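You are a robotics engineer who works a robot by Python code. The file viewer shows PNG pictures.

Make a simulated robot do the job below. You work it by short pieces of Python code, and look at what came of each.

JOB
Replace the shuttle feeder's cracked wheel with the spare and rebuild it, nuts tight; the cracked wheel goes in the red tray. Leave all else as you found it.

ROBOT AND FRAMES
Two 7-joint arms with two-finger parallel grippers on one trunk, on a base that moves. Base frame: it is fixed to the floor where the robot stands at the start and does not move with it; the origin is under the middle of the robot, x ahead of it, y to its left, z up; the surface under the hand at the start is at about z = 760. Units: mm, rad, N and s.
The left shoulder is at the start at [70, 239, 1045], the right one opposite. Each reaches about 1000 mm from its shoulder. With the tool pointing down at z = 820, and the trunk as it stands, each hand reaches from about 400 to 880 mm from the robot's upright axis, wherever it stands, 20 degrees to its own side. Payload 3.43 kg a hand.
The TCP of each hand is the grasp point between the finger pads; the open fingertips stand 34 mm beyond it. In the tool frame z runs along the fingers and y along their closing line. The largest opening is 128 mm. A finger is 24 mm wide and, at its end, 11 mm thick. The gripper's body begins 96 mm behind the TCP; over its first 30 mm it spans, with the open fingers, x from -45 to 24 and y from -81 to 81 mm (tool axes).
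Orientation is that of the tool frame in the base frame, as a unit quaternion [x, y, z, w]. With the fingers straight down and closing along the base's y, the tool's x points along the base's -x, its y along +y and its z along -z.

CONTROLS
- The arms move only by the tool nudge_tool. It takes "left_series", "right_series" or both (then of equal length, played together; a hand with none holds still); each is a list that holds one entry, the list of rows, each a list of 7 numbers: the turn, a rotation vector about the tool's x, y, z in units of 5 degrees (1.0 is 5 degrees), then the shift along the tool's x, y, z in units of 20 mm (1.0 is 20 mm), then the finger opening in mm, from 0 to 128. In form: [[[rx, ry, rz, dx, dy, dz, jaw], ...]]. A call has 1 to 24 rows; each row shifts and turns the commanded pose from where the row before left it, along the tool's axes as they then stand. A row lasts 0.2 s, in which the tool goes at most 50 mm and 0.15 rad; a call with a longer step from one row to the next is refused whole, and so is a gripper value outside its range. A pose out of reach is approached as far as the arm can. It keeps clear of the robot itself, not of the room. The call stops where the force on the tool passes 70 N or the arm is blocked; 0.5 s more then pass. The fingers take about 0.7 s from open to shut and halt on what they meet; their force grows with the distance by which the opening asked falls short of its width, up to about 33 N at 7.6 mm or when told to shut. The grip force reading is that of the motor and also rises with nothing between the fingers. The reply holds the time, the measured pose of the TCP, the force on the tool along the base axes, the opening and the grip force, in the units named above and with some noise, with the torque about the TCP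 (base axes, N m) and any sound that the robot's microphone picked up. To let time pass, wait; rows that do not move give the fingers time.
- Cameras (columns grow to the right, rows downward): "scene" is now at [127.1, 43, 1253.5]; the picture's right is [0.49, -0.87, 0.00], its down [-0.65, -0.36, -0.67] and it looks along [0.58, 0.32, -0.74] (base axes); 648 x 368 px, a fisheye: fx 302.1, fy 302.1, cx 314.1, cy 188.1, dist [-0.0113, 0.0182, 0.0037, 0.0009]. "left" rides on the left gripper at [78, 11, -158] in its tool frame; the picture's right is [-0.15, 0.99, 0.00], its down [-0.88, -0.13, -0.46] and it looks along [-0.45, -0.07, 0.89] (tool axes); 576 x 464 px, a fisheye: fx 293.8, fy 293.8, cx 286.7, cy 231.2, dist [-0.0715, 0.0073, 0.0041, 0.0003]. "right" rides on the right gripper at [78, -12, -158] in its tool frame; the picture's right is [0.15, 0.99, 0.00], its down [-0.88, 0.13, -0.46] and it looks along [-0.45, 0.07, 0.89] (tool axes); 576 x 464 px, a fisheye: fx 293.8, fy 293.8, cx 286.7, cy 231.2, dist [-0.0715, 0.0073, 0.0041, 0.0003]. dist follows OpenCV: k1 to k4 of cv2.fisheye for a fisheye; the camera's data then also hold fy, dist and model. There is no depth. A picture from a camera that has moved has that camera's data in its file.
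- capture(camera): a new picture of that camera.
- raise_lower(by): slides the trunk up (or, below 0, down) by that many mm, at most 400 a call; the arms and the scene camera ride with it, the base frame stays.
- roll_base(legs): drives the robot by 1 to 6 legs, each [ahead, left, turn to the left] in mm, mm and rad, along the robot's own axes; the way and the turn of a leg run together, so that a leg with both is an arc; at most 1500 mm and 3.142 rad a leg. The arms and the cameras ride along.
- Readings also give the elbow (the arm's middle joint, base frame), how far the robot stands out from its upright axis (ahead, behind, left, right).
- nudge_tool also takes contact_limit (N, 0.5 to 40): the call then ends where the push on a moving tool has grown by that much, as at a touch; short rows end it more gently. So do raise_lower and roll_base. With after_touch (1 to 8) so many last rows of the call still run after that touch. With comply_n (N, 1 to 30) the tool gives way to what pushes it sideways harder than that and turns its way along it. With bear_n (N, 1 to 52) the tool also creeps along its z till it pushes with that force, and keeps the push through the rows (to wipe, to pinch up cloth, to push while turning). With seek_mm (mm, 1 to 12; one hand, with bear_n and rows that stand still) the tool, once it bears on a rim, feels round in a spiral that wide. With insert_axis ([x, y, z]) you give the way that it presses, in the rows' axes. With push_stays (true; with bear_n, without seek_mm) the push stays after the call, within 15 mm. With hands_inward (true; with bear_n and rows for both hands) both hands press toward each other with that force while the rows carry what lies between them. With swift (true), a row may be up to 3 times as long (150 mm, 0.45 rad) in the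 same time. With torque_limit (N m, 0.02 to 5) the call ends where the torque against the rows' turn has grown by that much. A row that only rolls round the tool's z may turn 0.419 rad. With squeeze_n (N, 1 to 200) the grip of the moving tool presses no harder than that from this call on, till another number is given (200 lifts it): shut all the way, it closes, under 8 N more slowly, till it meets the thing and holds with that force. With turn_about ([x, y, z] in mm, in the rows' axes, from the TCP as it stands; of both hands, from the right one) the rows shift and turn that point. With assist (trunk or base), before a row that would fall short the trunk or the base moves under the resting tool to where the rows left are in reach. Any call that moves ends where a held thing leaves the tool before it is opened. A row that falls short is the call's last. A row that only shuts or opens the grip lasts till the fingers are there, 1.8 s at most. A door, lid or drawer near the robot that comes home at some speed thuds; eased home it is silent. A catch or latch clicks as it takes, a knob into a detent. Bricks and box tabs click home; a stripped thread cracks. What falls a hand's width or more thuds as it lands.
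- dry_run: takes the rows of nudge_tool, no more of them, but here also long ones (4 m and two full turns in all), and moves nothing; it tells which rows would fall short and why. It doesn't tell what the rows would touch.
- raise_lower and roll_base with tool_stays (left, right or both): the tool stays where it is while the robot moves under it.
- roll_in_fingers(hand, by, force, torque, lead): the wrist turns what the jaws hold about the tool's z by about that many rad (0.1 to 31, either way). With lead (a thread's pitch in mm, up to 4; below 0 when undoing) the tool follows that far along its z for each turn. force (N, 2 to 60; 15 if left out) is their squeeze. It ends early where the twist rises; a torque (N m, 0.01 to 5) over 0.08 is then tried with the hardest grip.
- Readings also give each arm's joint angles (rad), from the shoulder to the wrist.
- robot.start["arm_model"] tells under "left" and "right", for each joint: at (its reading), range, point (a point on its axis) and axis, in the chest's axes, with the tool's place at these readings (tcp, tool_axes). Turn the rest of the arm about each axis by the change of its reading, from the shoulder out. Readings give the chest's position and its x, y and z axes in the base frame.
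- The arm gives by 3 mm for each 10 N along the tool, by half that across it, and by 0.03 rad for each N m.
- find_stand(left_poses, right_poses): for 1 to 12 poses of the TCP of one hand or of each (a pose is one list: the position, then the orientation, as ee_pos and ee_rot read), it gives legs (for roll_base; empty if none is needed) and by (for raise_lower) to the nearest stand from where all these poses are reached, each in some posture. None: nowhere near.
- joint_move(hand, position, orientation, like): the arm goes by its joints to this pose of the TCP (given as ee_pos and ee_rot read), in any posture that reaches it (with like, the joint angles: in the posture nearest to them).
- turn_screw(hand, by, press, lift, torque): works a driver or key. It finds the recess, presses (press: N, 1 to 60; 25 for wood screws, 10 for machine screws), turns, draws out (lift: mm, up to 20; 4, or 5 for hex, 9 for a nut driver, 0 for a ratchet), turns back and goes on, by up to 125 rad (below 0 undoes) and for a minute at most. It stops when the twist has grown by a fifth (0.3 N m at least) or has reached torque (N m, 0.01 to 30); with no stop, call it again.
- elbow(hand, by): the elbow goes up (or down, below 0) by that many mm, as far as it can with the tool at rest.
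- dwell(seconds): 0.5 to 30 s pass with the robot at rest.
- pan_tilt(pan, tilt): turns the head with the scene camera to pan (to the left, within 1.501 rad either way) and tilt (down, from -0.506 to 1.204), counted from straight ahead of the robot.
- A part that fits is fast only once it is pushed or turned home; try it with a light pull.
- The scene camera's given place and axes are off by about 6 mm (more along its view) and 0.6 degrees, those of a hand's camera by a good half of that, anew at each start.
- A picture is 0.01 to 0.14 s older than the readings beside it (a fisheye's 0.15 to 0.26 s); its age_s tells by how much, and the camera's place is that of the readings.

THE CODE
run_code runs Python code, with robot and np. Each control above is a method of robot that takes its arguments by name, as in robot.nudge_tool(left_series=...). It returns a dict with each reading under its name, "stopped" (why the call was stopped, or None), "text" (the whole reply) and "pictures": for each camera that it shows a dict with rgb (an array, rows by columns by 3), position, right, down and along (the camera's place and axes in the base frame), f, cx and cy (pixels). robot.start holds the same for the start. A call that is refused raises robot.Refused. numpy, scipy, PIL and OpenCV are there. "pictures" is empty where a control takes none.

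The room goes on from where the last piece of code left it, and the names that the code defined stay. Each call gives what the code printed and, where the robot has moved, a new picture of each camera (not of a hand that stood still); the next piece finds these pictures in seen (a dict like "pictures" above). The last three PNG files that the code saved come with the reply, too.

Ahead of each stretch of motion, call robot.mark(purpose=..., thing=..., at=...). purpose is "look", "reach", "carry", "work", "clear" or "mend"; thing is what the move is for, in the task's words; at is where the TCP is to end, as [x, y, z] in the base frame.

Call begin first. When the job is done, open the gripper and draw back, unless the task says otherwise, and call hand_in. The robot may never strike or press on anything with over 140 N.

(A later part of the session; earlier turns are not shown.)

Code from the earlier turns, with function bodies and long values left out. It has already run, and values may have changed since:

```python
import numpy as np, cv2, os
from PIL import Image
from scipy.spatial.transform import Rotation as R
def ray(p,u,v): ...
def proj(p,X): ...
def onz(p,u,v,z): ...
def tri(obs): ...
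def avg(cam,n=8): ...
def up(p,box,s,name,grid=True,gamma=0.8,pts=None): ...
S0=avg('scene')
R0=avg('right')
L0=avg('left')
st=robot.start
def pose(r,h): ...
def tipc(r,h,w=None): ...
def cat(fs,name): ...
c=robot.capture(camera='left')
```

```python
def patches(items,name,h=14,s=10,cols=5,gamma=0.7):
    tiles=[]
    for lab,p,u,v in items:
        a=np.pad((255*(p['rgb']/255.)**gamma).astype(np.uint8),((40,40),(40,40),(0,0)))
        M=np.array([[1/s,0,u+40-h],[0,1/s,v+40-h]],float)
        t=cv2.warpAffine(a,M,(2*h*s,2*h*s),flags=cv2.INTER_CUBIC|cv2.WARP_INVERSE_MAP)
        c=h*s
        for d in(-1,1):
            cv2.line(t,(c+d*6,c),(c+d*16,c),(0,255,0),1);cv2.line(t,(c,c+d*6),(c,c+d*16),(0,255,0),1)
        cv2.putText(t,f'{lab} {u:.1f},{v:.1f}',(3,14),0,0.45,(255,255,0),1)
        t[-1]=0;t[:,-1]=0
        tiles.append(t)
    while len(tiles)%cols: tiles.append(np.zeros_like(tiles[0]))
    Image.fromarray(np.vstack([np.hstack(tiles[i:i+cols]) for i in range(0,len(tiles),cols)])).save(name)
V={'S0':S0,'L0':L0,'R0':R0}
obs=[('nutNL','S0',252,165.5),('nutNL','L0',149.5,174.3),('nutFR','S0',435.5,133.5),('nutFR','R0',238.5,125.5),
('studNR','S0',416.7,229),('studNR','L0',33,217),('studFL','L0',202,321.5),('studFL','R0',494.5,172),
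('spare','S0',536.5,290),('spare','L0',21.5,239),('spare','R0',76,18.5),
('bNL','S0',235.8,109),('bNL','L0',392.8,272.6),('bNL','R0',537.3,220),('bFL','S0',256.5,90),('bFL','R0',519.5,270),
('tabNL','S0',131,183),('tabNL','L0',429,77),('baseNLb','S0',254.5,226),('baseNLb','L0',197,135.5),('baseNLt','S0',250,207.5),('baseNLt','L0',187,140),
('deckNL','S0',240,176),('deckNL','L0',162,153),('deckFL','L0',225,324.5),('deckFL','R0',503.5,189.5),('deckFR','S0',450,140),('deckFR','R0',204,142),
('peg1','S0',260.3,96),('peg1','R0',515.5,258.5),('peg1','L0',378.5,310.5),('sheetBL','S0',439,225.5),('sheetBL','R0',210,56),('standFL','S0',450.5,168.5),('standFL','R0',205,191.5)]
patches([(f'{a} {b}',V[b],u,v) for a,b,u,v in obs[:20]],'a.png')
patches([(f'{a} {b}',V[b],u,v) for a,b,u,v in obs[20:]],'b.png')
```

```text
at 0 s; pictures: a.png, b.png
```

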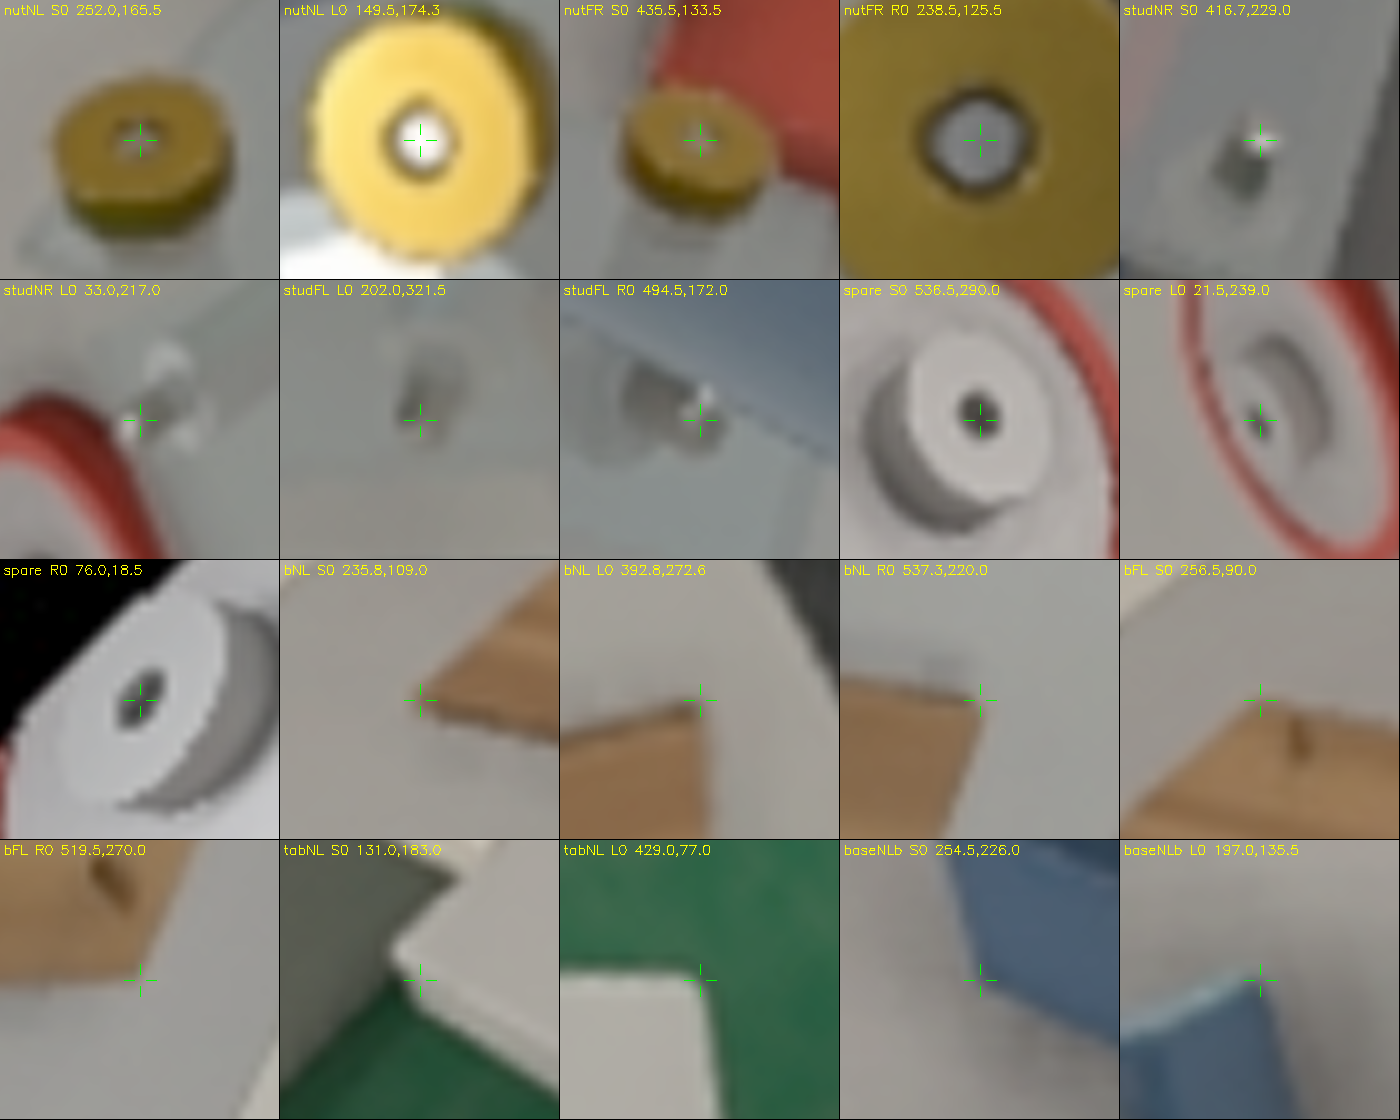

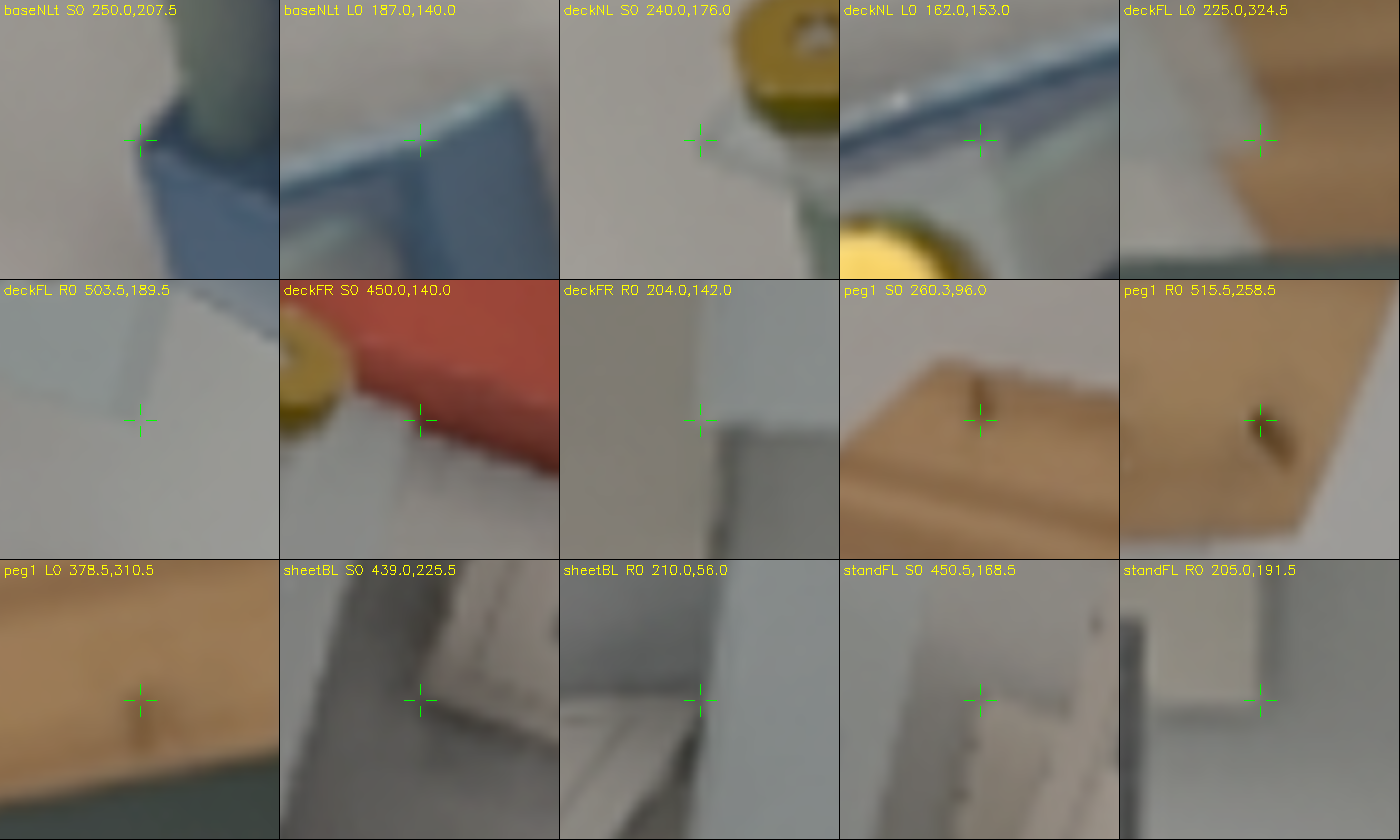

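```python
from scipy.optimize import least_squares
obs=[('nutNL','S0',252,165.5),('nutNL','L0',149.5,174.3),('nutFR','S0',435.5,133.5),('nutFR','R0',238.3,125.6),
('studNR','S0',416.5,228.8),('studNR','L0',32.3,217.5),('studFL','L0',202,322.3),('studFL','R0',495,172.4),
('spare','S0',536.4,289.4),('spare','L0',21.7,239.5),('spare','R0',76.1,18.4),
('bNL','S0',235.3,108.8),('bNL','L0',393.2,273.2),('bNL','R0',538,220.5),('bFL','S0',256.2,90.3),('bFL','R0',519.5,269.7),
('tabNL','S0',128,180),('tabNL','L0',429,76.3),('baseNLb','S0',254.5,226),('baseNLb','L0',196.7,135),('baseNLt','S0',249.7,208),('baseNLt','L0',186,141),
('peg1','S0',260.5,96),('peg1','R0',515.3,258.5),('peg1','L0',378.5,310.8),('standFL','S0',450.3,168.3),('standFL','R0',204.8,191.8)]
VC={'S0':'scene','L0':'left','R0':'right'}
VP={'L0':pose(st,'left'),'R0':pose(st,'right')}
# fingertip inner corners: (view that sees, hand pose, width, x, side, u, v)
fobs=[('R0',VP['R0'],127.9,12,-1,193.4,183.2),('R0',VP['R0'],127.9,-12,-1,192.7,214),('R0',VP['R0'],127.9,12,1,374.4,208),('R0',VP['R0'],127.9,-12,1,366.8,237),
('L0',VP['L0'],127.8,12,-1,194,214.3),('L0',VP['L0'],127.8,-12,-1,202,243),('L0',VP['L0'],127.8,12,1,373.8,188.8),('L0',VP['L0'],127.8,-12,1,374.8,219.3),
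('S0',VP['L0'],127.8,12,1,162,83.3),('S0',VP['L0'],127.8,-12,1,170.6,78),('S0',VP['R0'],127.9,12,-1,454,115.5)]
CORR={c:np.zeros(6) for c in('scene','left','right')}
def corr(p,c):
    B=np.array([p['right'],p['down'],p['along']]).T
    U,_,Vt=np.linalg.svd(B);B=U@Vt
    B2=B@R.from_rotvec(c[3:]).as_matrix()
    q=dict(p);q['position']=p['position']+B@c[:3];q['right'],q['down'],q['along']=B2.T
    return q
PT={};extra=[]
def BA(verbose=True):
    names=sorted({o[0] for o in obs})
    X0=[]
    for n in names:
        X0.append(PT[n] if n in PT else tri([(corr(V[v],CORR[VC[v]]),u,w) for m,v,u,w in obs if m==n])[0])
    cams=['scene','left','right']
    x0=np.concatenate([CORR[c] for c in cams]+[[0,0]]+X0)
    def res(x):
        C={c:x[6*i:6*i+6] for i,c in enumerate(cams)};dz,dw=x[18:20]
        X=dict(zip(names,x[20:].reshape(-1,3)))
        Q={v:corr(V[v],C[VC[v]]) for v in V}
        r=[(proj(Q[v],X[n])-[u,w])/0.6 for n,v,u,w in obs]
        for v,(p,q),w_,xx,s,u,w in fobs:
            r.append((proj(Q[v],p+q.apply([xx,s*(w_/2+dw),34+dz]))-[u,w])/(0.6 if VC[v]!='scene' else 1.2))
        for c in cams:
            k=1 if c=='scene' else .6
            r.append(C[c][:3]/(k*np.array([4,4,7])));r.append(C[c][3:]/(k*0.008))
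        r.append([dz/1.5,dw/1.])
        for f in extra: r.append(np.atleast_1d(f(X)))
        return np.concatenate(r)
    s=least_squares(res,x0,loss='soft_l1',f_scale=2,x_scale='jac')
    x=s.x
    for i,c in enumerate(cams): CORR[c]=x[6*i:6*i+6]
    PT.update(dict(zip(names,x[20:].reshape(-1,3))))
    r=res(x)
    if verbose:
        print({c:(CORR[c][:3].round(1).tolist(),np.degrees(CORR[c][3:]).round(2).tolist()) for c in cams},x[18:20].round(2))
        sd=np.sqrt(np.diag(np.linalg.inv(s.jac.T@s.jac)))[20:].reshape(-1,3)
        for j,n in enumerate(names): print(n,PT[n].round(1),'sd',sd[j].round(1),[(o[1],(r[2*i:2*i+2]*.6).round(1).tolist()) for i,o in enumerate(obs) if o[0]==n])
        print('fing',(r[2*len(obs):2*len(obs)+2*len(fobs)]*.6).round(1))
extra=[lambda X:(X['baseNLb'][2]-X['tabNL'][2])/1,lambda X:(X['tabNL'][2]-760)/8,lambda X:(X['nutNL'][2]-X['nutFR'][2])/.7,lambda X:(X['studNR'][2]-X['studFL'][2])/.7,lambda X:(X['bNL'][2]-X['bFL'][2])/.5]
BA()
def cv(v): return corr(V[v],CORR[VC[v]])
```

```text
{'scene': ([4.2, -0.4, 0.1], [-0.01, 0.02, 0.58]), 'left': ([1.0, -6.7, 0.7], [0.17, -0.08, 0.16]), 'right': ([2.8, -2.8, 1.9], [0.04, 0.21, 0.06])} [-1.26  0.87]
bFL [795.7 623.6 768.8] sd [2.8 3.5 3.3] [('S0', [-0.2, 0.0]), ('R0', [-0.2, 0.0])]
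bNL [676.8 613.1 768.7] sd [2.2 2.1 3.3] [('S0', [-0.1, 0.3]), ('L0', [-0.0, 0.3]), ('R0', [0.1, -0.1])]
baseNLb [365.3 305.5 767.8] sd [1.3 1.2 2.6] [('S0', [0.3, 0.4]), ('L0', [0.3, 0.0])]
baseNLt [365.6 306.5 825.2] sd [1.2 1.1 2.4] [('S0', [-0.2, 0.2]), ('L0', [-0.0, 0.2])]
nutFR [616.6  47.4 925.8] sd [0.8 0.6 2. ] [('S0', [0.1, -0.2]), ('R0', [-0.0, -0.1])]
nutNL [381.8 292.1 926. ] sd [1.  1.1 2. ] [('S0', [0.2, -0.0]), ('L0', [0.1, -0.1])]
peg1 [770.2 585.6 770. ] sd [2.5 2.2 3.3] [('S0', [0.0, 0.0]), ('R0', [0.1, 0.3]), ('L0', [-0.1, -0.3])]
spare [ 461.8 -251.9  796.5] sd [1.5 2.3 3.1] [('S0', [-0.1, -0.1]), ('L0', [-0.1, -0.3]), ('R0', [-0.1, 0.1])]
standFL [735.6 -15.3 761.6] sd [2.4 1.5 4.3] [('S0', [0.3, 0.0]), ('R0', [0.2, -0.0])]
studFL [607.2 286.9 919.8] sd [1. 1. 2.] [('L0', [0.2, 0.1]), ('R0', [-0.1, -0.1])]
studNR [391.8  24.8 919.6] sd [1.4 1.5 2. ] [('S0', [-0.2, 0.1]), ('L0', [-0.3, 0.2])]
tabNL [308.7 690.2 767.3] sd [1.6 2.2 2.7] [('S0', [-0.3, -0.7]), ('L0', [-0.3, -0.1])]
fing [ 0.1 -0.2  0.1  0.1  0.3 -0.  -0.4  0.1 -0.4 -0.2  0.3 -0.2  0.1 -0.1
 -0.   0.3 -0.   0.2  0.5 -0.3 -0.1  0.2]
at 0 s; pictures: none, as the robot has not moved
```

```python
def circ(c,r,n=60): 
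    a=np.linspace(0,2*np.pi,n,endpoint=False); return np.array(c)+np.stack([r*np.cos(a),r*np.sin(a),0*a],1)
def fitc(items,x0,fix={}):
    def res(x):
        r=[]
        for p,pts in items:
            for u,v in pts:
                X=onz(p,u,v,x[2]); r.append(np.hypot(*(X[:2]-x[:2]))-x[3])
        for i,val in fix.items(): r.append((x[i]-val)*20)
        return r
    s=least_squares(res,x0); return s.x.round(1),np.abs(s.fun).max().round(1)
S,L,Rr=cv('S0'),cv('L0'),cv('R0')
f=lambda pts:[(220+x/5-.5,20+y/5-.5) for x,y in pts]
tNL=f([(380,205),(515,151),(647,207),(510,258),(430,168),(600,167),(430,243),(600,245)])
tNR=f([(752,265),(850,226),(960,252),(1031,315),(950,359),(830,335)])
tF=f([(675,128),(760,95),(850,113),(907,155),(830,180),(720,163)])
g=lambda pts:[(x/4-.5,110+y/4-.5) for x,y in pts]
print(fitc([(S,tNL),(L,g([(143,815),(185,781),(260,815),(320,875),(165,880)]))],[460,215,1090,35]))
print(fitc([(S,tNR),(L,g([(7,792),(25,778),(80,815),(140,885),(150,955),(75,915)]))],[460,115,1090,35]))
h=lambda pts:[(180+x/3-.5,y/3-.5) for x,y in pts]
print(fitc([(S,tF),(Rr,h([(1002,85),(996,200),(1008,340),(1040,480),(1090,595),(1150,622)]))],[560,165,1090,35]))
for z in (905,910,915):
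    print(z,'deck',[onz(S,u,v,z).round(0)[:2] for u,v in[(240,176),(421.5,246.5),(449.5,140.5)]],onz(L,226,324.7,z).round(0),onz(Rr,503,189.5,z).round(0),onz(Rr,204,142.5,z).round(0))
print('cap',tri([(S,358,128.7),(Rr,429,5)]))
print('nut dia',fitc([(Rr,[(219.3,125),(258.3,125),(239,106),(238,144.5)])],[616,47,926,15],{2:926}))
print('tray',[onz(Rr,u,v,785).round(0) for u,v in[(254,266),(160,256)]],[onz(S,u,v,785).round(0) for u,v in[(438.5,102),(430,130)]])
print('sheet TL',tri([(S,485.5,83),(Rr,84,274)]),'BL',onz(S,439,225.5,765),'BR',onz(S,594,282,765))
print('table',onz(S,265,63,765),onz(S,604,330,765),onz(S,420,98,765),onz(S,360,300,765))
```

```text
(array([ 469.7,  214. , 1085.5,   36.8]), np.float64(5.2))
(array([ 475. ,  110.5, 1085.1,   36.9]), np.float64(5.3))
(array([ 560.1,  165.9, 1085.8,   35.9]), np.float64(1.4))
905 deck [array([368., 312.]), array([378.,   8.]), array([640.,  16.])] [628. 316. 905.] [623. 322. 905.] [636.  17. 905.]
910 deck [array([365., 308.]), array([374.,   9.]), array([633.,  17.])] [624. 318. 910.] [623. 317. 910.] [635.  18. 910.]
915 deck [array([361., 304.]), array([371.,   9.]), array([626.,  17.])] [619. 320. 915.] [622. 312. 915.] [634.  19. 915.]
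cap (array([499. , 162.3, 965.3]), [[1.0, 0.7], [2.8, 0.8]])
nut dia (array([616.4,  47.5, 926. ,  14.7]), np.float64(0.1))
tray [array([832.,  67., 785.]), array([840., -82., 785.])] [array([1002.,   73.,  785.]), array([832.,  68., 785.])]
sheet TL (array([ 683.7,  -18.8, 1033.4]), [[1.7, -1.3], [5.3, -4.0]]) BL [543.71631622 -24.95324037 765.        ] BR [ 562.58557368 -443.07567892  765.        ]
table [994.42214792 733.32518667 765.        ] [ 450.42665045 -471.60461702  765.        ] [1025.18103704  136.93890045  765.        ] [325.1477692   61.09760568 765.        ]
at 0 s; pictures: none, as the robot has not moved
```

```python
AM=st['arm_model']
def fk(h,q,chest=np.array([4.1,2.8,1047.7]),full=False):
    m=AM[h];Rm=np.eye(3);t=np.zeros(3);pts=[];axs=[]
    for i in range(7):
        a=np.array(m['axis'][i]);a=a/np.linalg.norm(a);p=np.array(m['point'][i])
        pts.append(Rm@p+t+chest);axs.append(Rm@a)
        Ri=R.from_rotvec(a*(q[i]-m['at'][i])).as_matrix()
        t=t+Rm@(p-Ri@p);Rm=Rm@Ri
    tcp=Rm@np.array(m['tcp'])+t+chest;Rt=Rm@np.array(m['tool_axes']).T
    return (tcp,Rt,np.array(pts),np.array(axs)) if full else (tcp,Rt)
def ik(h,p,Q,q0,chest,w=3.):
    rg=np.array(AM[h]['range']);mid=rg.mean(1);hw=(rg[:,1]-rg[:,0])/2
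    def res(q):
        t,Rt=fk(h,q,chest)
        return np.concatenate([t-p,300*(R.from_matrix(Rt)*Q.inv()).as_rotvec(),w*((q-mid)/hw)**4,0.3*(q-q0)])
    s=least_squares(res,np.clip(q0,rg[:,0]+1e-3,rg[:,1]-1e-3),bounds=(rg[:,0],rg[:,1]))
    return s.x,np.linalg.norm(s.fun[:6]),np.minimum(s.x-rg[:,0],rg[:,1]-s.x).min()
def down(camdeg):  # tool down, camera (tool x) toward this compass angle
    a=np.radians(camdeg);x=np.array([np.cos(a),np.sin(a),0]);z=np.array([0,0,-1.]);return R.from_matrix(np.array([x,np.cross(z,x),z]).T)
def side(deg,s=1):  # fingers level toward deg, closing line upright
    a=np.radians(deg);z=np.array([np.cos(a),np.sin(a),0]);y=np.array([0,0,s*1.]);return R.from_matrix(np.array([np.cross(y,z),y,z]).T)
qL=np.array(st['left_joint angles']);qR=np.array(st['right_joint angles'])
for bx,by,bz in[(0,0,0),(0,0,150),(100,30,150),(140,40,200)]:
    ch=np.array([4.1+bx,2.8+by,1047.7+bz]);print('stand',bx,by,bz)
    for h,q0,L_ in[('left',qL,[('nutNL',(382,292,947),down(138)),('park',(420,420,800),down(180)),('deck+',(430,286,908),side(-60,1)),('deck-',(430,286,908),side(-60,-1)),('deck90+',(497,290,908),side(-88,1)),('deck90-',(497,290,908),side(-88,-1)),('aside',(560,560,960),side(-30,1))]),
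                   ('right',qR,[('nutFR',(616,47,947),down(200)),('park',(420,-95,800),down(180)),('wheel',(440,215,900),down(180)),('tray',(885,10,825),down(180)),('spare',(462,-252,820),down(180))])]:
        for n,p,Q in L_:
            q,e,mg=ik(h,np.array(p,float),Q,q0,ch);print('  ',h,n,q.round(2),'err',e.round(1),'margin',mg.round(2),'elbow',fk(h,q,ch,True)[2][3].round())
print(robot.find_stand(right_poses=[[885,10,825,*down(180).as_quat()],[440,215,900,*down(180).as_quat()],[616,47,947,*down(200).as_quat()],[462,-252,820,*down(180).as_quat()]],left_poses=[[382,292,947,*down(138).as_quat()],[430,286,908,*side(-60).as_quat()]]))
```

```text
stand 0 0 0
   left nutNL [ 2.15  1.1  -1.77  2.41  1.98 -1.59  0.56] err 0.1 margin 0.1 elbow [ 260.  607. 1162.]
   left park [ 1.59  1.39 -1.63  2.26  1.56 -1.54  0.87] err 0.0 margin 0.25 elbow [ 178.  656. 1046.]
   left deck+ [ 0.85  1.67 -1.38  2.32  0.57  0.52 -0.97] err 0.0 margin 0.19 elbow [  67.  669. 1057.]
   left deck- [ 2.3   1.87 -2.57  2.35  2.86 -0.45 -0.08] err 13.8 margin 0.0 elbow [  7. 655. 952.]
   left deck90+ [ 1.05  1.34 -1.33  1.82 -0.05  1.06 -0.26] err 0.0 margin 0.69 elbow [185. 650. 989.]
   left deck90- [ 0.28  0.72  0.14  1.82  2.28 -1.48  0.57] err 0.0 margin 0.53 elbow [191. 526. 748.]
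   left aside [ 1.05  1.74 -1.39  1.81  0.61  0.56 -0.68] err 0.0 margin 0.71 elbow [  37.  667. 1071.]
   right nutFR [ 1.94  0.12 -1.76  1.39 -1.19  1.51 -2.27] err 0.0 margin 0.5 elbow [ 473. -259. 1192.]
   right park [ 1.74  0.52 -1.79  2.31 -1.55  1.37 -1.37] err 0.0 margin 0.2 elbow [ 453. -425. 1101.]
   right wheel [ 1.91 -0.21 -1.67  1.56 -1.23  1.41 -1.42] err 0.0 margin 0.2 elbow [ 460. -120. 1178.]
   right tray [ 1.58 -0.22 -1.51  0.17 -1.64  1.46 -2.75] err 66.4 margin 0.14 elbow [ 481. -114. 1051.]
   right spare [ 1.76  0.94 -1.78  2.27 -1.51  1.46 -1.83] err 0.0 margin 0.25 elbow [ 344. -567. 1090.]
stand 0 0 150
   left nutNL [ 1.68  1.13 -1.75  2.5   1.54 -1.49  0.63] err 0.1 margin 0.02 elbow [ 281.  614. 1213.]
   left park [ 1.07  1.33 -1.49  2.17  1.24 -1.31  0.88] err 0.0 margin 0.35 elbow [ 190.  648. 1133.]
   left deck+ [ 0.47  1.45 -1.32  2.08  0.6   0.67 -1.28] err 0.0 margin 0.43 elbow [ 116.  661. 1124.]
   left deck- [ 2.04  1.85 -2.57  2.27  2.86 -0.47 -0.3 ] err 92.1 margin 0.0 elbow [  -7.  657. 1125.]
   left deck90+ [ 0.81  1.19 -1.36  1.6  -0.06  1.14 -0.53] err 0.0 margin 0.87 elbow [ 211.  627. 1072.]
   left deck90- [ 0.15  0.7  -0.01  1.61  2.26 -1.51  0.17] err 0.0 margin 0.5 elbow [152. 515. 875.]
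   left aside [ 0.67  1.57 -1.36  1.64  0.88  0.79 -1.1 ] err 0.0 margin 0.87 elbow [  95.  668. 1175.]
   right nutFR [ 1.67  0.14 -1.76  1.46 -1.45  1.41 -2.19] err 0.0 margin 0.54 elbow [ 497. -266. 1233.]
   right park [ 1.36  0.52 -1.83  2.21 -1.93  1.4  -1.39] err 0.0 margin 0.3 elbow [ 448. -425. 1106.]
   right wheel [ 1.56 -0.21 -1.72  1.58 -1.58  1.43 -1.35] err 0.0 margin 0.19 elbow [ 482. -117. 1184.]
   right tray [ 1.39 -0.22 -1.51  0.17 -1.71  1.27 -2.74] err 75.0 margin 0.14 elbow [ 476. -115. 1123.]
   right spare [ 1.35  0.92 -1.73  2.19 -1.87  1.39 -1.83] err 0.0 margin 0.32 elbow [ 346. -562. 1128.]
stand 100 30 150
   left nutNL [ 1.75  1.06 -1.86  2.51  1.68 -1.42  0.69] err 76.8 margin 0.0 elbow [ 405.  628. 1229.]
   left park [ 0.88  1.43 -1.44  2.45  1.08 -1.3   1.08] err 0.1 margin 0.06 elbow [ 244.  690. 1140.]
   left deck+ [ 0.26  1.52 -1.37  2.28  0.74  0.71 -1.65] err 0.0 margin 0.23 elbow [ 190.  696. 1147.]
   left deck- [ 1.88  2.   -2.57  2.4   2.86 -0.51 -0.48] err 70.3 margin 0.0 elbow [  26.  668. 1120.]
   left deck90+ [ 0.65  1.34 -1.35  1.92 -0.03  0.97 -0.69] err 0.0 margin 0.6 elbow [ 254.  680. 1097.]
   left deck90- [-0.15  0.67  0.14  1.92  2.24 -1.43  0.22] err 0.0 margin 0.58 elbow [154. 541. 861.]
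   left aside [ 0.55  1.74 -1.48  1.89  1.05  0.94 -1.37] err 0.0 margin 0.62 elbow [ 152.  698. 1230.]
   right nutFR [ 1.71  0.25 -1.78  1.86 -1.48  1.37 -1.9 ] err 0.0 margin 0.64 elbow [ 590. -284. 1248.]
   right park [ 1.3   0.56 -1.9   2.5  -2.09  1.48 -1.14] err 0.1 margin 0.02 elbow [ 533. -411. 1081.]
   right wheel [ 1.56 -0.21 -1.73  1.89 -1.62  1.43 -1.03] err 0.0 margin 0.19 elbow [ 582.  -88. 1186.]
   right tray [ 1.4  -0.08 -1.63  0.48 -1.61  1.4  -2.57] err 0.1 margin 0.32 elbow [ 588. -141. 1120.]
   right spare [ 1.23  1.1  -1.7   2.47 -2.    1.44 -1.73] err 0.1 margin 0.04 elbow [ 381. -575. 1115.]
stand 140 40 200
   left nutNL [ 1.55  1.01 -1.91  2.51  1.49 -1.37  0.75] err 101.6 margin 0.0 elbow [ 462.  627. 1230.]
   left park [ 0.64  1.4  -1.41  2.46  0.86 -1.24  1.17] err 0.1 margin 0.05 elbow [ 276.  697. 1166.]
   left deck+ [ 0.07  1.44 -1.33  2.21  0.7   0.76 -1.77] err 0.0 margin 0.3 elbow [ 224.  701. 1158.]
   left deck- [ 1.74  2.01 -2.57  2.39  2.86 -0.54 -0.6 ] err 98.3 margin 0.0 elbow [  52.  676. 1189.]
   left deck90+ [ 0.51  1.31 -1.36  1.91 -0.03  0.96 -0.83] err 0.0 margin 0.61 elbow [ 286.  686. 1126.]
   left deck90- [-0.27  0.65  0.12  1.91  2.22 -1.42  0.07] err 0.0 margin 0.58 elbow [151. 544. 911.]
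   left aside [ 0.37  1.69 -1.48  1.88  1.09  1.08 -1.51] err 0.0 margin 0.64 elbow [ 207.  709. 1262.]
   right nutFR [ 1.62  0.27 -1.8   1.99 -1.61  1.35 -1.77] err 0.0 margin 0.53 elbow [ 631. -283. 1257.]
   right park [ 1.11  0.58 -1.94  2.51 -2.29  1.54 -1.13] err 0.1 margin 0.01 elbow [ 541. -409. 1067.]
   right wheel [ 1.41 -0.23 -1.77  1.96 -1.77  1.48 -0.93] err 0.0 margin 0.18 elbow [ 615.  -72. 1174.]
   right tray [ 1.34  0.06 -1.68  0.81 -1.65  1.33 -2.37] err 0.0 margin 0.47 elbow [ 628. -194. 1144.]
   right spare [ 0.98  1.14 -1.64  2.49 -2.2   1.42 -1.73] err 0.1 margin 0.02 elbow [ 384. -574. 1125.]
{'stopped': None, 'text': 'legs: [[75.0, 150.0, 0.0], [0.0, 0.0, 0.524]]\nby: -100.0', 'legs': [[75.0, 150.0, 0.0], [0.0, 0.0, 0.524]], 'by': -100.0, 'pictures': {}}
at 0 s; pictures: scene
```

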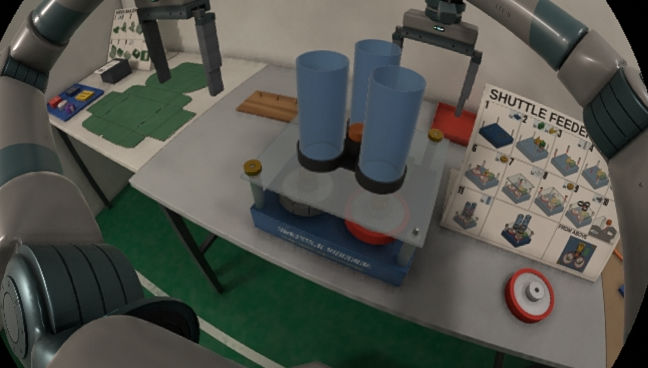

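```python
from scipy.spatial.transform import Slerp
from scipy.interpolate import CubicSpline, PchipInterpolator
last=st
CMD={h:[*pose(st,h),128.] for h in('left','right')}
def show(r,hs=('left','right')):
    print('t',r.get('t'),'stopped:',r['stopped'])
    for h in hs:
        p,q=pose(r,h);M=q.as_matrix()
        print(' ',h,p,'cam',round(np.degrees(np.arctan2(M[1,0],M[0,0]))%360,1),'z',M[:,2].round(3),'F',r[h+'_ft_force'],'T',r[h+'_wrist_torque'],'w',r[h+'_gripper_width'],'g',r[h+'_finger_force'],'q',np.round(r[h+'_joint angles'],2),'elb',r[h+'_elbow'])
    known=('t','stopped','text','pictures','trunk travel left (down, up)','robot x, y, heading','stands out','chest position','chest axes','head pan, tilt')
    ex={k:v for k,v in r.items() if k not in known and not k.startswith(('left_','right_'))}
    if ex: print('  extra',ex)
def sample(h,wps,vmax=40,wmax=0.13,n=None,start=None):
    # wps: list of (pos,rot,jaw); smooth path from the commanded pose
    s0=start or CMD[h]
    W=[s0]+[list(w) for w in wps]
    for i in range(1,len(W)):
        for j in range(3):
            if W[i][j] is None: W[i][j]=W[i-1][j]
    Pp=np.array([w[0] for w in W],float);Q=R.concatenate([w[1] for w in W]);J=np.array([w[2] for w in W],float)
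    d=[max(np.linalg.norm(Pp[i+1]-Pp[i])/vmax,(Q[i].inv()*Q[i+1]).magnitude()/wmax,1e-3) for i in range(len(W)-1)]
    s=np.concatenate([[0],np.cumsum(d)]);fp=PchipInterpolator(s,Pp);fq=Slerp(s,Q)
    N=n or max(1,int(np.ceil(s[-1]))+ (2 if s[-1]>1.5 else 0))
    while True:
        wt=np.ones(N)
        if N>=3: wt[0]=.55;wt[-1]=.35
        if N>=5: wt[-2]=.75
        u=np.minimum(np.cumsum(wt)/wt.sum()*s[-1],s[-1])
        out=[(fp(x),fq(x),float(np.interp(x,s,J))) for x in u]
        pr=[s0]+out
        if n or all(np.linalg.norm(pr[i+1][0]-pr[i][0])<49 and (pr[i][1].inv()*pr[i+1][1]).magnitude()<0.147 for i in range(N)): return out
        N+=1
def rows(h,seq,start=None):
    p,q,_=start or CMD[h];out=[]
    for P_,Q_,J_ in seq:
        out.append([*((q.inv()*Q_).as_rotvec()/np.radians(5)),*(q.inv().apply(np.array(P_)-p)/20),float(J_)]);p,q=np.array(P_,float),Q_
    return [[float(round(x,5)) for x in r_] for r_ in out]
def play(seqs,quiet=False,**kw):
    global last
    n=len(next(iter(seqs.values())))
    for i in range(0,n,24):
        r=robot.nudge_tool(**{h+'_series':[rows(h,s[i:i+24])] for h,s in seqs.items()},**kw);last=r
        for h,s in seqs.items():
            e=s[i:i+24][-1];CMD[h]=[np.array(e[0],float),e[1],e[2]]
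            if r['stopped']: CMD[h]=[*pose(r,h),e[2]]
        if r['stopped']: break
    if not quiet: show(r,tuple(seqs))
    return r
def plan(vmax=40,wmax=.13,**hw):
    n=max(len(sample(h,w,vmax,wmax)) for h,w in hw.items())
    return {h:sample(h,w,vmax,wmax,n=n) for h,w in hw.items()}
def box(x,y,z,st_=8):
    g=np.meshgrid(*[np.linspace(a,b,max(2,int(abs(b-a)/st_)+1)) for a,b in(x,y,z)]);return np.stack([a.ravel() for a in g],1)
def handpts(h,w):
    s=1 if h=='left' else -1
    yb=max(70,w/2+17)
    return {'fing':np.vstack([box((-12,12),(k*w/2,k*(w/2+11)),(0,34),6) for k in(-1,1)]+[box((-12,12),(k*w/2,k*(w/2+17)),(-96,0)) for k in(-1,1)]),
            'body':box((-45,24),(-yb,yb),(-150,-96)),'cam':box((50,100),(s*11-25,s*11+25),(-190,-140)),'wrist':box((-40,40),(-40,40),(-280,-150),12)}
TUBES=[(469.7,214),(473,110),(560,166)]
def dcyl(X,c,r,z0,z1):
    a=np.hypot(X[:,0]-c[0],X[:,1]-c[1])-r;b=np.maximum(z0-X[:,2],X[:,2]-z1)
    return np.where((a<0)&(b<0),np.maximum(a,b),np.hypot(np.maximum(a,0),np.maximum(b,0)))
def dbox(X,c,Q,hs):
    d=np.abs(Q.inv().apply(X-c))-hs;return np.linalg.norm(np.maximum(d,0),axis=1)+np.minimum(d.max(1),0)
RZ=lambda d:R.from_euler('z',d,degrees=True)
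OB={'table':lambda X:X[:,2]-765,'wall':lambda X:1000-X[:,0],
    'sheet':lambda X:dbox(X,np.array([622,-233,899]),RZ(2.3)*R.from_euler('y',27.5,degrees=True),np.array([4,212,153])),
    'base':lambda X:dbox(X,np.array([499,163,795]),RZ(2.2),np.array([128,150,31])),
    'deck':lambda X:dbox(X,np.array([499,163,908]),RZ(2.2),np.array([130,152,3]))}
for i,c in enumerate(TUBES): OB['tube%d'%i]=lambda X,c=c:dcyl(X,c,36.5,910,1087)
def check(h,seq,lim=25,skip=()):
    best={}
    for i,(p,q,w) in enumerate(seq):
        for part,pts in handpts(h,w).items():
            X=p+q.apply(pts)
            for n,f in OB.items():
                if n in skip: continue
                d=f(X).min()
                if d<best.get((part,n),(lim,))[0]: best[(part,n)]=(round(float(d),1),i)
    print(h,len(seq),'rows; near:',best)
def dry(seqs):
    r=robot.dry_run(**{h+'_series':[rows(h,s[:24])] for h,s in seqs.items()});print(r['text'])
pl=plan(left=[((382,292,1000),down(135),48)],right=[((616.5,47.5,990),down(190),48)])
for h in pl: check(h,pl[h])
dry(pl)
robot.mark(purpose='reach',thing='the two deck nuts',at=[382,292,1000])
r=play(pl); print(r['text'])
```

```text
left 9 rows; near: {}
right 9 rows; near: {('body', 'tube2'): (19.1, 6)}
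every row is in reach
t 3.4 stopped: None
  left [381.6 290.8 998.8] cam 135.2 z [ 0.004  0.005 -1.   ] F [-0.1, 0.0, -0.4] T [-0.01, -0.03, 0.01] w 48.0 g 0.0 q [ 2.12  1.08 -1.57  2.36  2.1  -1.73  0.54] elb [267.7, 599.5, 1166.7]
  right [616.1  45.5 987.9] cam 190.1 z [ 0.004  0.    -1.   ] F [0.1, -0.1, -0.1] T [0.0, -0.01, 0.01] w 48.0 g 0.0 q [ 1.81  0.13 -1.44  1.37 -1.37  1.76 -2.04] elb [487.7, -261.8, 1148.5]
  extra {"left joints allow a turn about the tool's z of": [3.665, -2.618], "right joints allow a turn about the tool's z of": [5.585, -0.873]}
t: 3.4
left_ee_pos: [381.6, 290.8, 998.8]
left_ee_rot: [0.381, 0.925, 0.003, 0.001]
left_ft_force: [-0.1, 0.0, -0.4]
left_wrist_torque: [-0.01, -0.03, 0.01]
left_gripper_width: 48.0
left_finger_force: 0.0
left_joint angles: [2.122, 1.077, -1.567, 2.36, 2.096, -1.728, 0.541]
left_elbow: [267.7, 599.5, 1166.7]
right_ee_pos: [616.1, 45.5, 987.9]
right_ee_rot: [-0.088, 0.996, 0.0, 0.002]
right_ft_force: [0.1, -0.1, -0.1]
right_wrist_torque: [0.0, -0.01, 0.01]
right_gripper_width: 48.0
right_finger_force: 0.0
right_joint angles: [1.81, 0.127, -1.443, 1.374, -1.37, 1.765, -2.039]
right_elbow: [487.7, -261.8, 1148.5]
left joints allow a turn about the tool's z of: [3.665, -2.618]
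right joints allow a turn about the tool's z of: [5.585, -0.873]
trunk travel left (down, up): [-525.0, 415.0]
robot x, y, heading: [3.0, -2.3, 0.004]
stands out: [664.0, 299.0, 671.0, 332.0]
chest position: [4.6, 1.8, 1048.7]
chest axes: [[1.0, 0.0, -0.0039], [0.0, 1.0, -0.0016], [0.0039, 0.0016, 1.0]]
head pan, tilt: [0.508, 0.836]
at 3 s; pictures: scene, right, left
```

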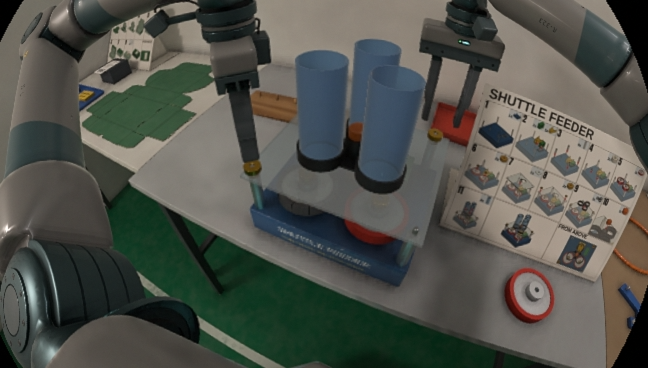

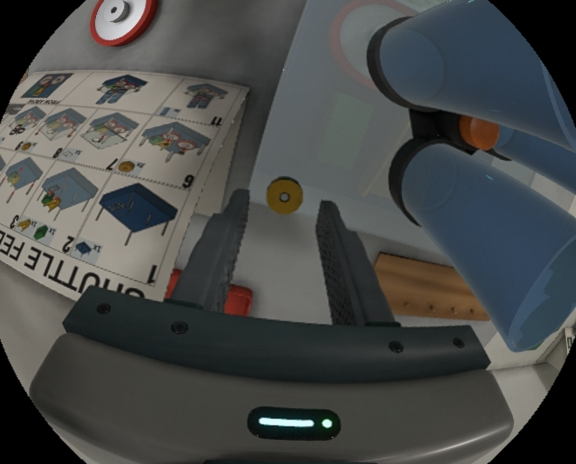

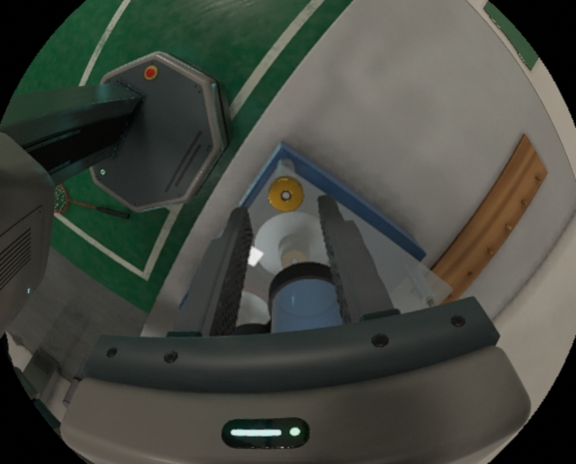

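```python
def snap(name,cam,n=6):
    V[name]=avg(cam,n);VC[name]=cam
    if cam!='scene': VP[name]=pose(last,cam)
    return V[name]
snap('S1','scene');snap('L1','left');snap('R1','right')
up(V['S1'],(130,0,400,200),5,'a.png')
im=Image.fromarray(V['R1']['rgb']).crop((0,60,270,310)).rotate(180).resize((1215,1125),Image.LANCZOS);im.save('b.png')
it=[]
for v in('L1','R1'):
    for n in PT:
        u,w=proj(cv(v),PT[n])
        if 5<u<570 and 5<w<330 and np.hypot(u-287,w-231)<305: it.append((n+' '+v,V[v],u,w))
for v,h in(('L1','left'),('R1','right')):
    for s in(-1,1):
        u,w=proj(cv(v),VP[v][0]+VP[v][1].apply([12,s*24.9,32.7]));it.append(('f'+v,V[v],u,w))
patches(it,'c.png',h=18,s=7,cols=6)
for i in it: print(i[0],round(i[2],1),round(i[3],1))
```

```text
bFL L1 546.8 172.9
bNL L1 524.3 134.4
baseNLb L1 281.1 142.2
baseNLt L1 281.3 149.8
nutNL L1 285.6 197.5
peg1 L1 535.3 177.9
studFL L1 431.8 306.8
bFL R1 487.9 320.0
bNL R1 513.5 280.2
baseNLb R1 492.2 78.1
baseNLt R1 515.2 80.6
nutFR R1 282.4 197.7
nutNL R1 557.3 91.8
peg1 R1 486.0 310.8
spare R1 112.0 11.2
standFL R1 217.5 218.3
studFL R1 484.4 257.1
fL1 247.0 207.9
fL1 318.0 197.7
fR1 246.4 190.7
fR1 317.5 200.3
at 3 s; pictures: a.png, b.png, c.png
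```

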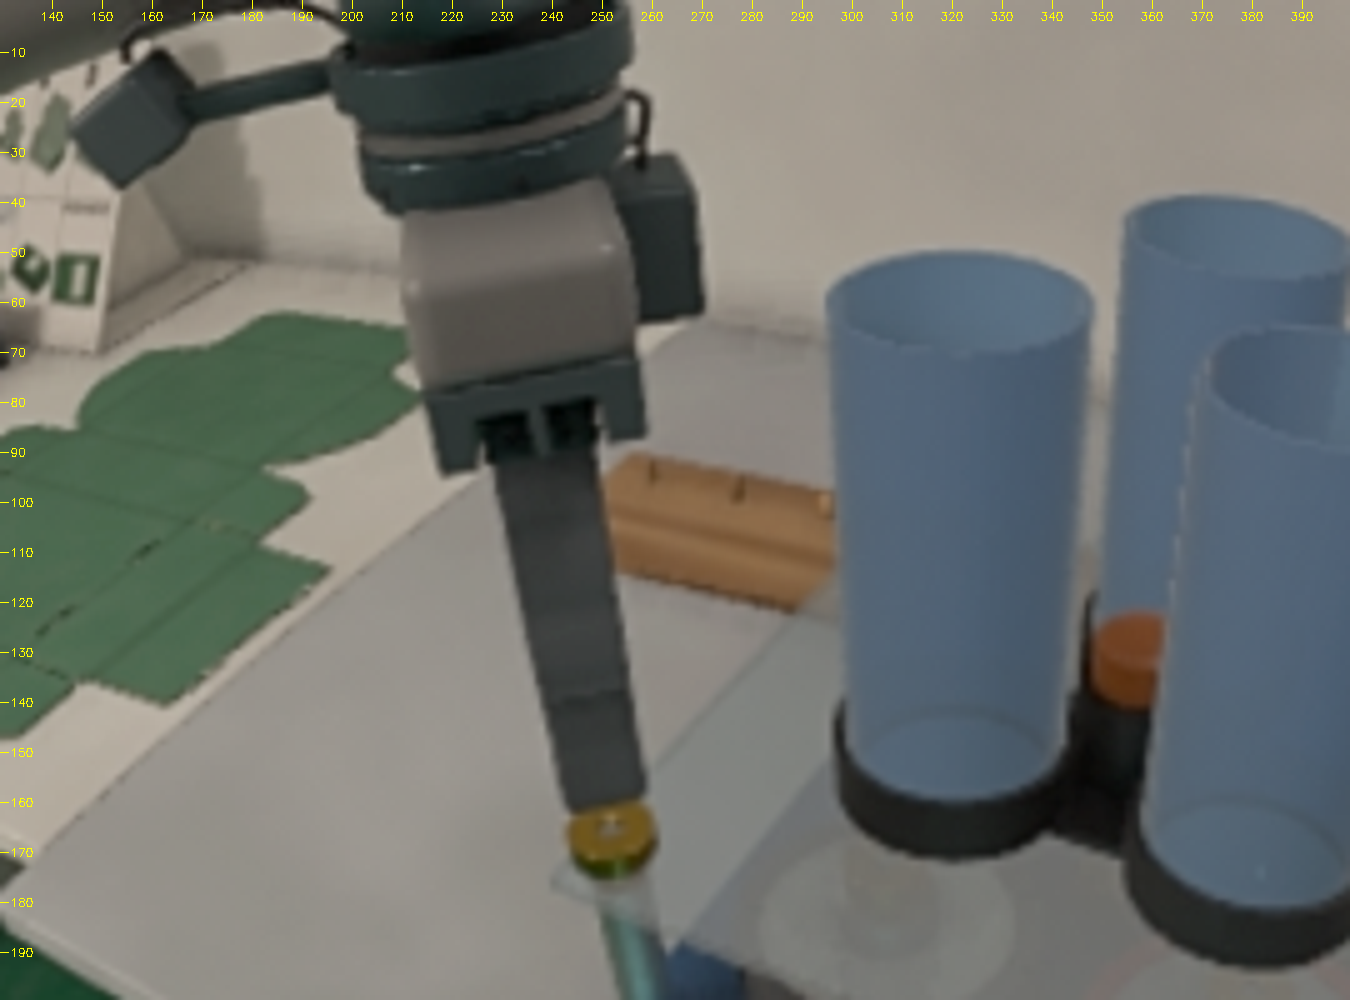

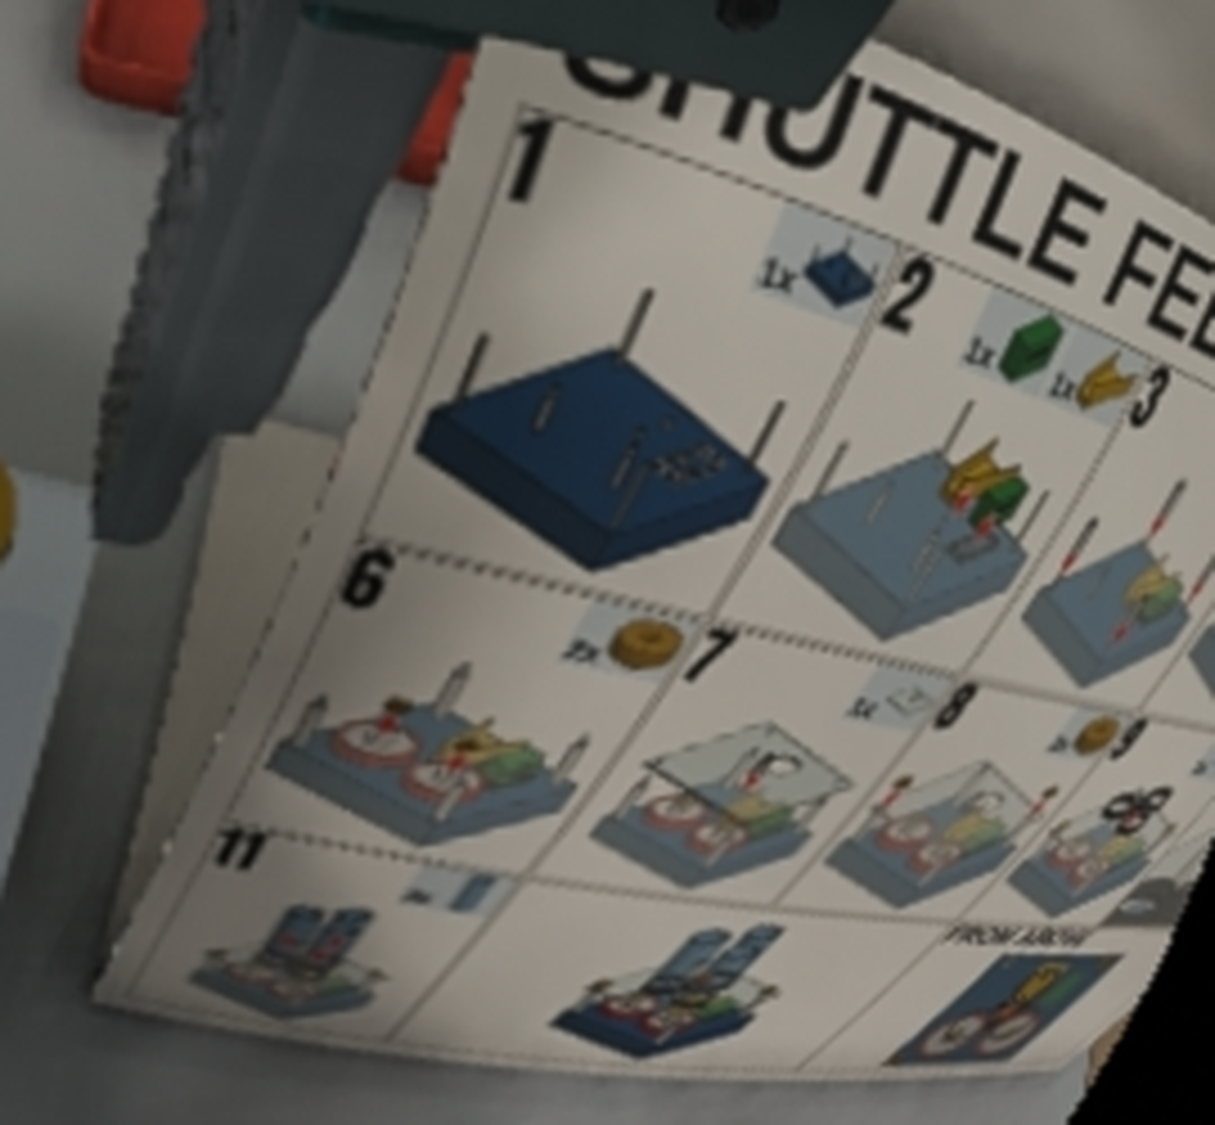

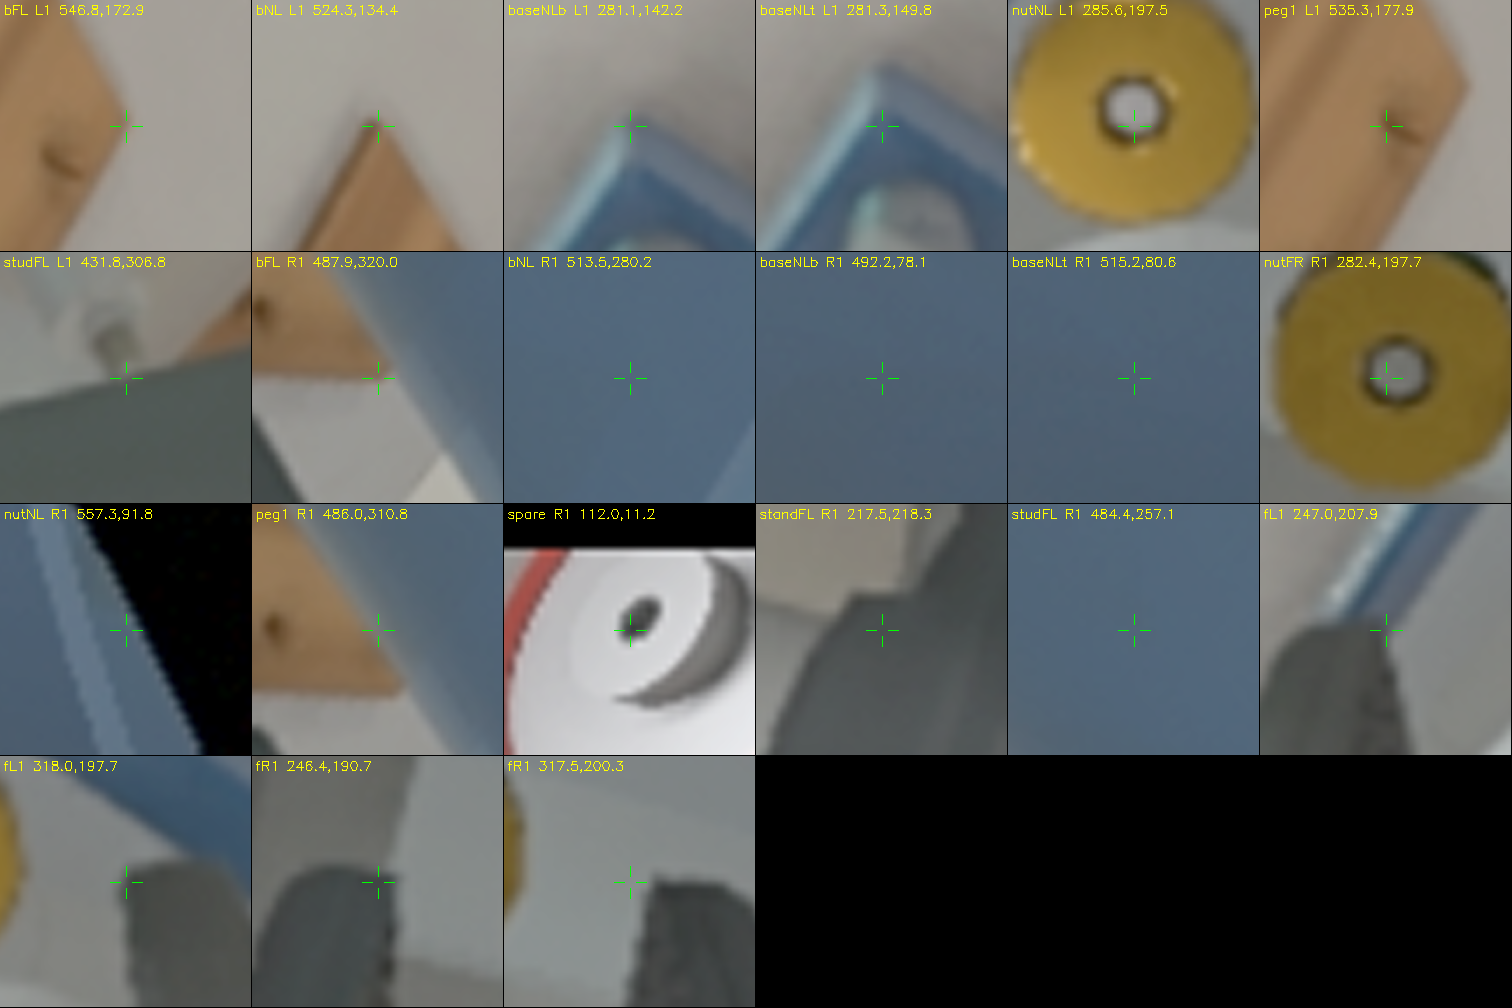

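```python
def camR(p):
    B=np.array([p['right'],p['down'],p['along']]).T;U,_,Vt=np.linalg.svd(B);return R.from_matrix(U@Vt)
for h,vs in(('left',('L0','L1')),('right',('R0','R1'))):
    for v in vs:
        p,q=VP[v];print(v,q.inv().apply(V[v]['position']-p).round(2),np.degrees((q.inv()*camR(V[v])).as_rotvec()).round(2))
    p,q=pose(r,h);pp=r['pictures'][h];print('  same reply',q.inv().apply(pp['position']-p).round(2),np.degrees((q.inv()*camR(pp)).as_rotvec()).round(2))
    p,q=pose(st,h);pp=st['pictures'][h];print('  start reply',q.inv().apply(pp['position']-p).round(2),np.degrees((q.inv()*camR(pp)).as_rotvec()).round(2))
for i in range(4):
    p=robot.capture(camera='right')['pictures']['right'];print(p['position'],p['along'],p['right'])
print(open('now.json').read()[:1500])
```

```text
L0 [  77.83   11.88 -158.11] [-20.34 -23.34  96.31]
L1 [  79.01   12.   -159.59] [-20.11 -23.15  96.46]
Traceback (most recent call last):
  File "code11", line 7, in <module>
    p,q=pose(r,h);pp=r['pictures'][h];print('  same reply',q.inv().apply(pp['position']-p).round(2),np.degrees((q.inv()*camR(pp)).as_rotvec()).round(2))
                     ~~~~~~~~~~~~~^^^
KeyError: 'left'
at 3 s; pictures: none, as the robot has not moved
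```

```python
for h,vs in(('left',('L0','L1')),('right',('R0','R1'))):
    for v in vs:
        p,q=VP[v];print(v,q.inv().apply(V[v]['position']-p).round(2),np.degrees((q.inv()*camR(V[v])).as_rotvec()).round(2))
    p,q=pose(st,h);pp=st['pictures'][h];print('  start reply',q.inv().apply(pp['position']-p).round(2),np.degrees((q.inv()*camR(pp)).as_rotvec()).round(2))
for i in range(4):
    p=robot.capture(camera='right')['pictures']['right'];print(p['position'],p['along'],p['right'])
d=robot.dwell(seconds=0.5);show(d)
p=robot.capture(camera='right')['pictures']['right'];print(p['position'],p['along'],p['right'])
```

```text
L0 [  77.83   11.88 -158.11] [-20.34 -23.34  96.31]
L1 [  79.01   12.   -159.59] [-20.11 -23.15  96.46]
  start reply [  77.83   11.88 -158.11] [-20.34 -23.34  96.31]
R0 [  77.42  -11.7  -158.35] [-22.24 -19.47  79.92]
R1 [  78.76  -10.7  -160.71] [-22.37 -19.12  80.01]
  start reply [  77.42  -11.7  -158.35] [-22.24 -19.47  79.92]
[ 539.8   21.1 1148.3] [ 0.434   0.1466 -0.8889] [-0.3172  0.9484  0.0015]
[ 539.8   21.1 1148.3] [ 0.434   0.1466 -0.8889] [-0.3172  0.9484  0.0015]
[ 539.8   21.1 1148.3] [ 0.434   0.1466 -0.8889] [-0.3172  0.9484  0.0015]
[ 539.8   21.1 1148.3] [ 0.434   0.1466 -0.8889] [-0.3172  0.9484  0.0015]
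t 3.9 stopped: None
  left [381.3 290.8 999.1] cam 135.2 z [ 0.004  0.005 -1.   ] F [-0.2, -0.1, 0.0] T [0.0, 0.0, 0.01] w 48.0 g 0.1 q [ 2.12  1.08 -1.57  2.36  2.1  -1.73  0.54] elb [267.7, 599.5, 1166.7]
  right [616.1  45.4 987.9] cam 190.1 z [ 0.004  0.    -1.   ] F [0.3, 1.1, -0.1] T [-0.01, 0.03, 0.0] w 48.0 g 0.1 q [ 1.81  0.13 -1.44  1.37 -1.37  1.76 -2.04] elb [487.7, -261.8, 1148.5]
[ 539.8   21.  1148.3] [ 0.4338  0.1465 -0.889 ] [-0.3171  0.9484  0.0015]
at 4 s; pictures: scene
```

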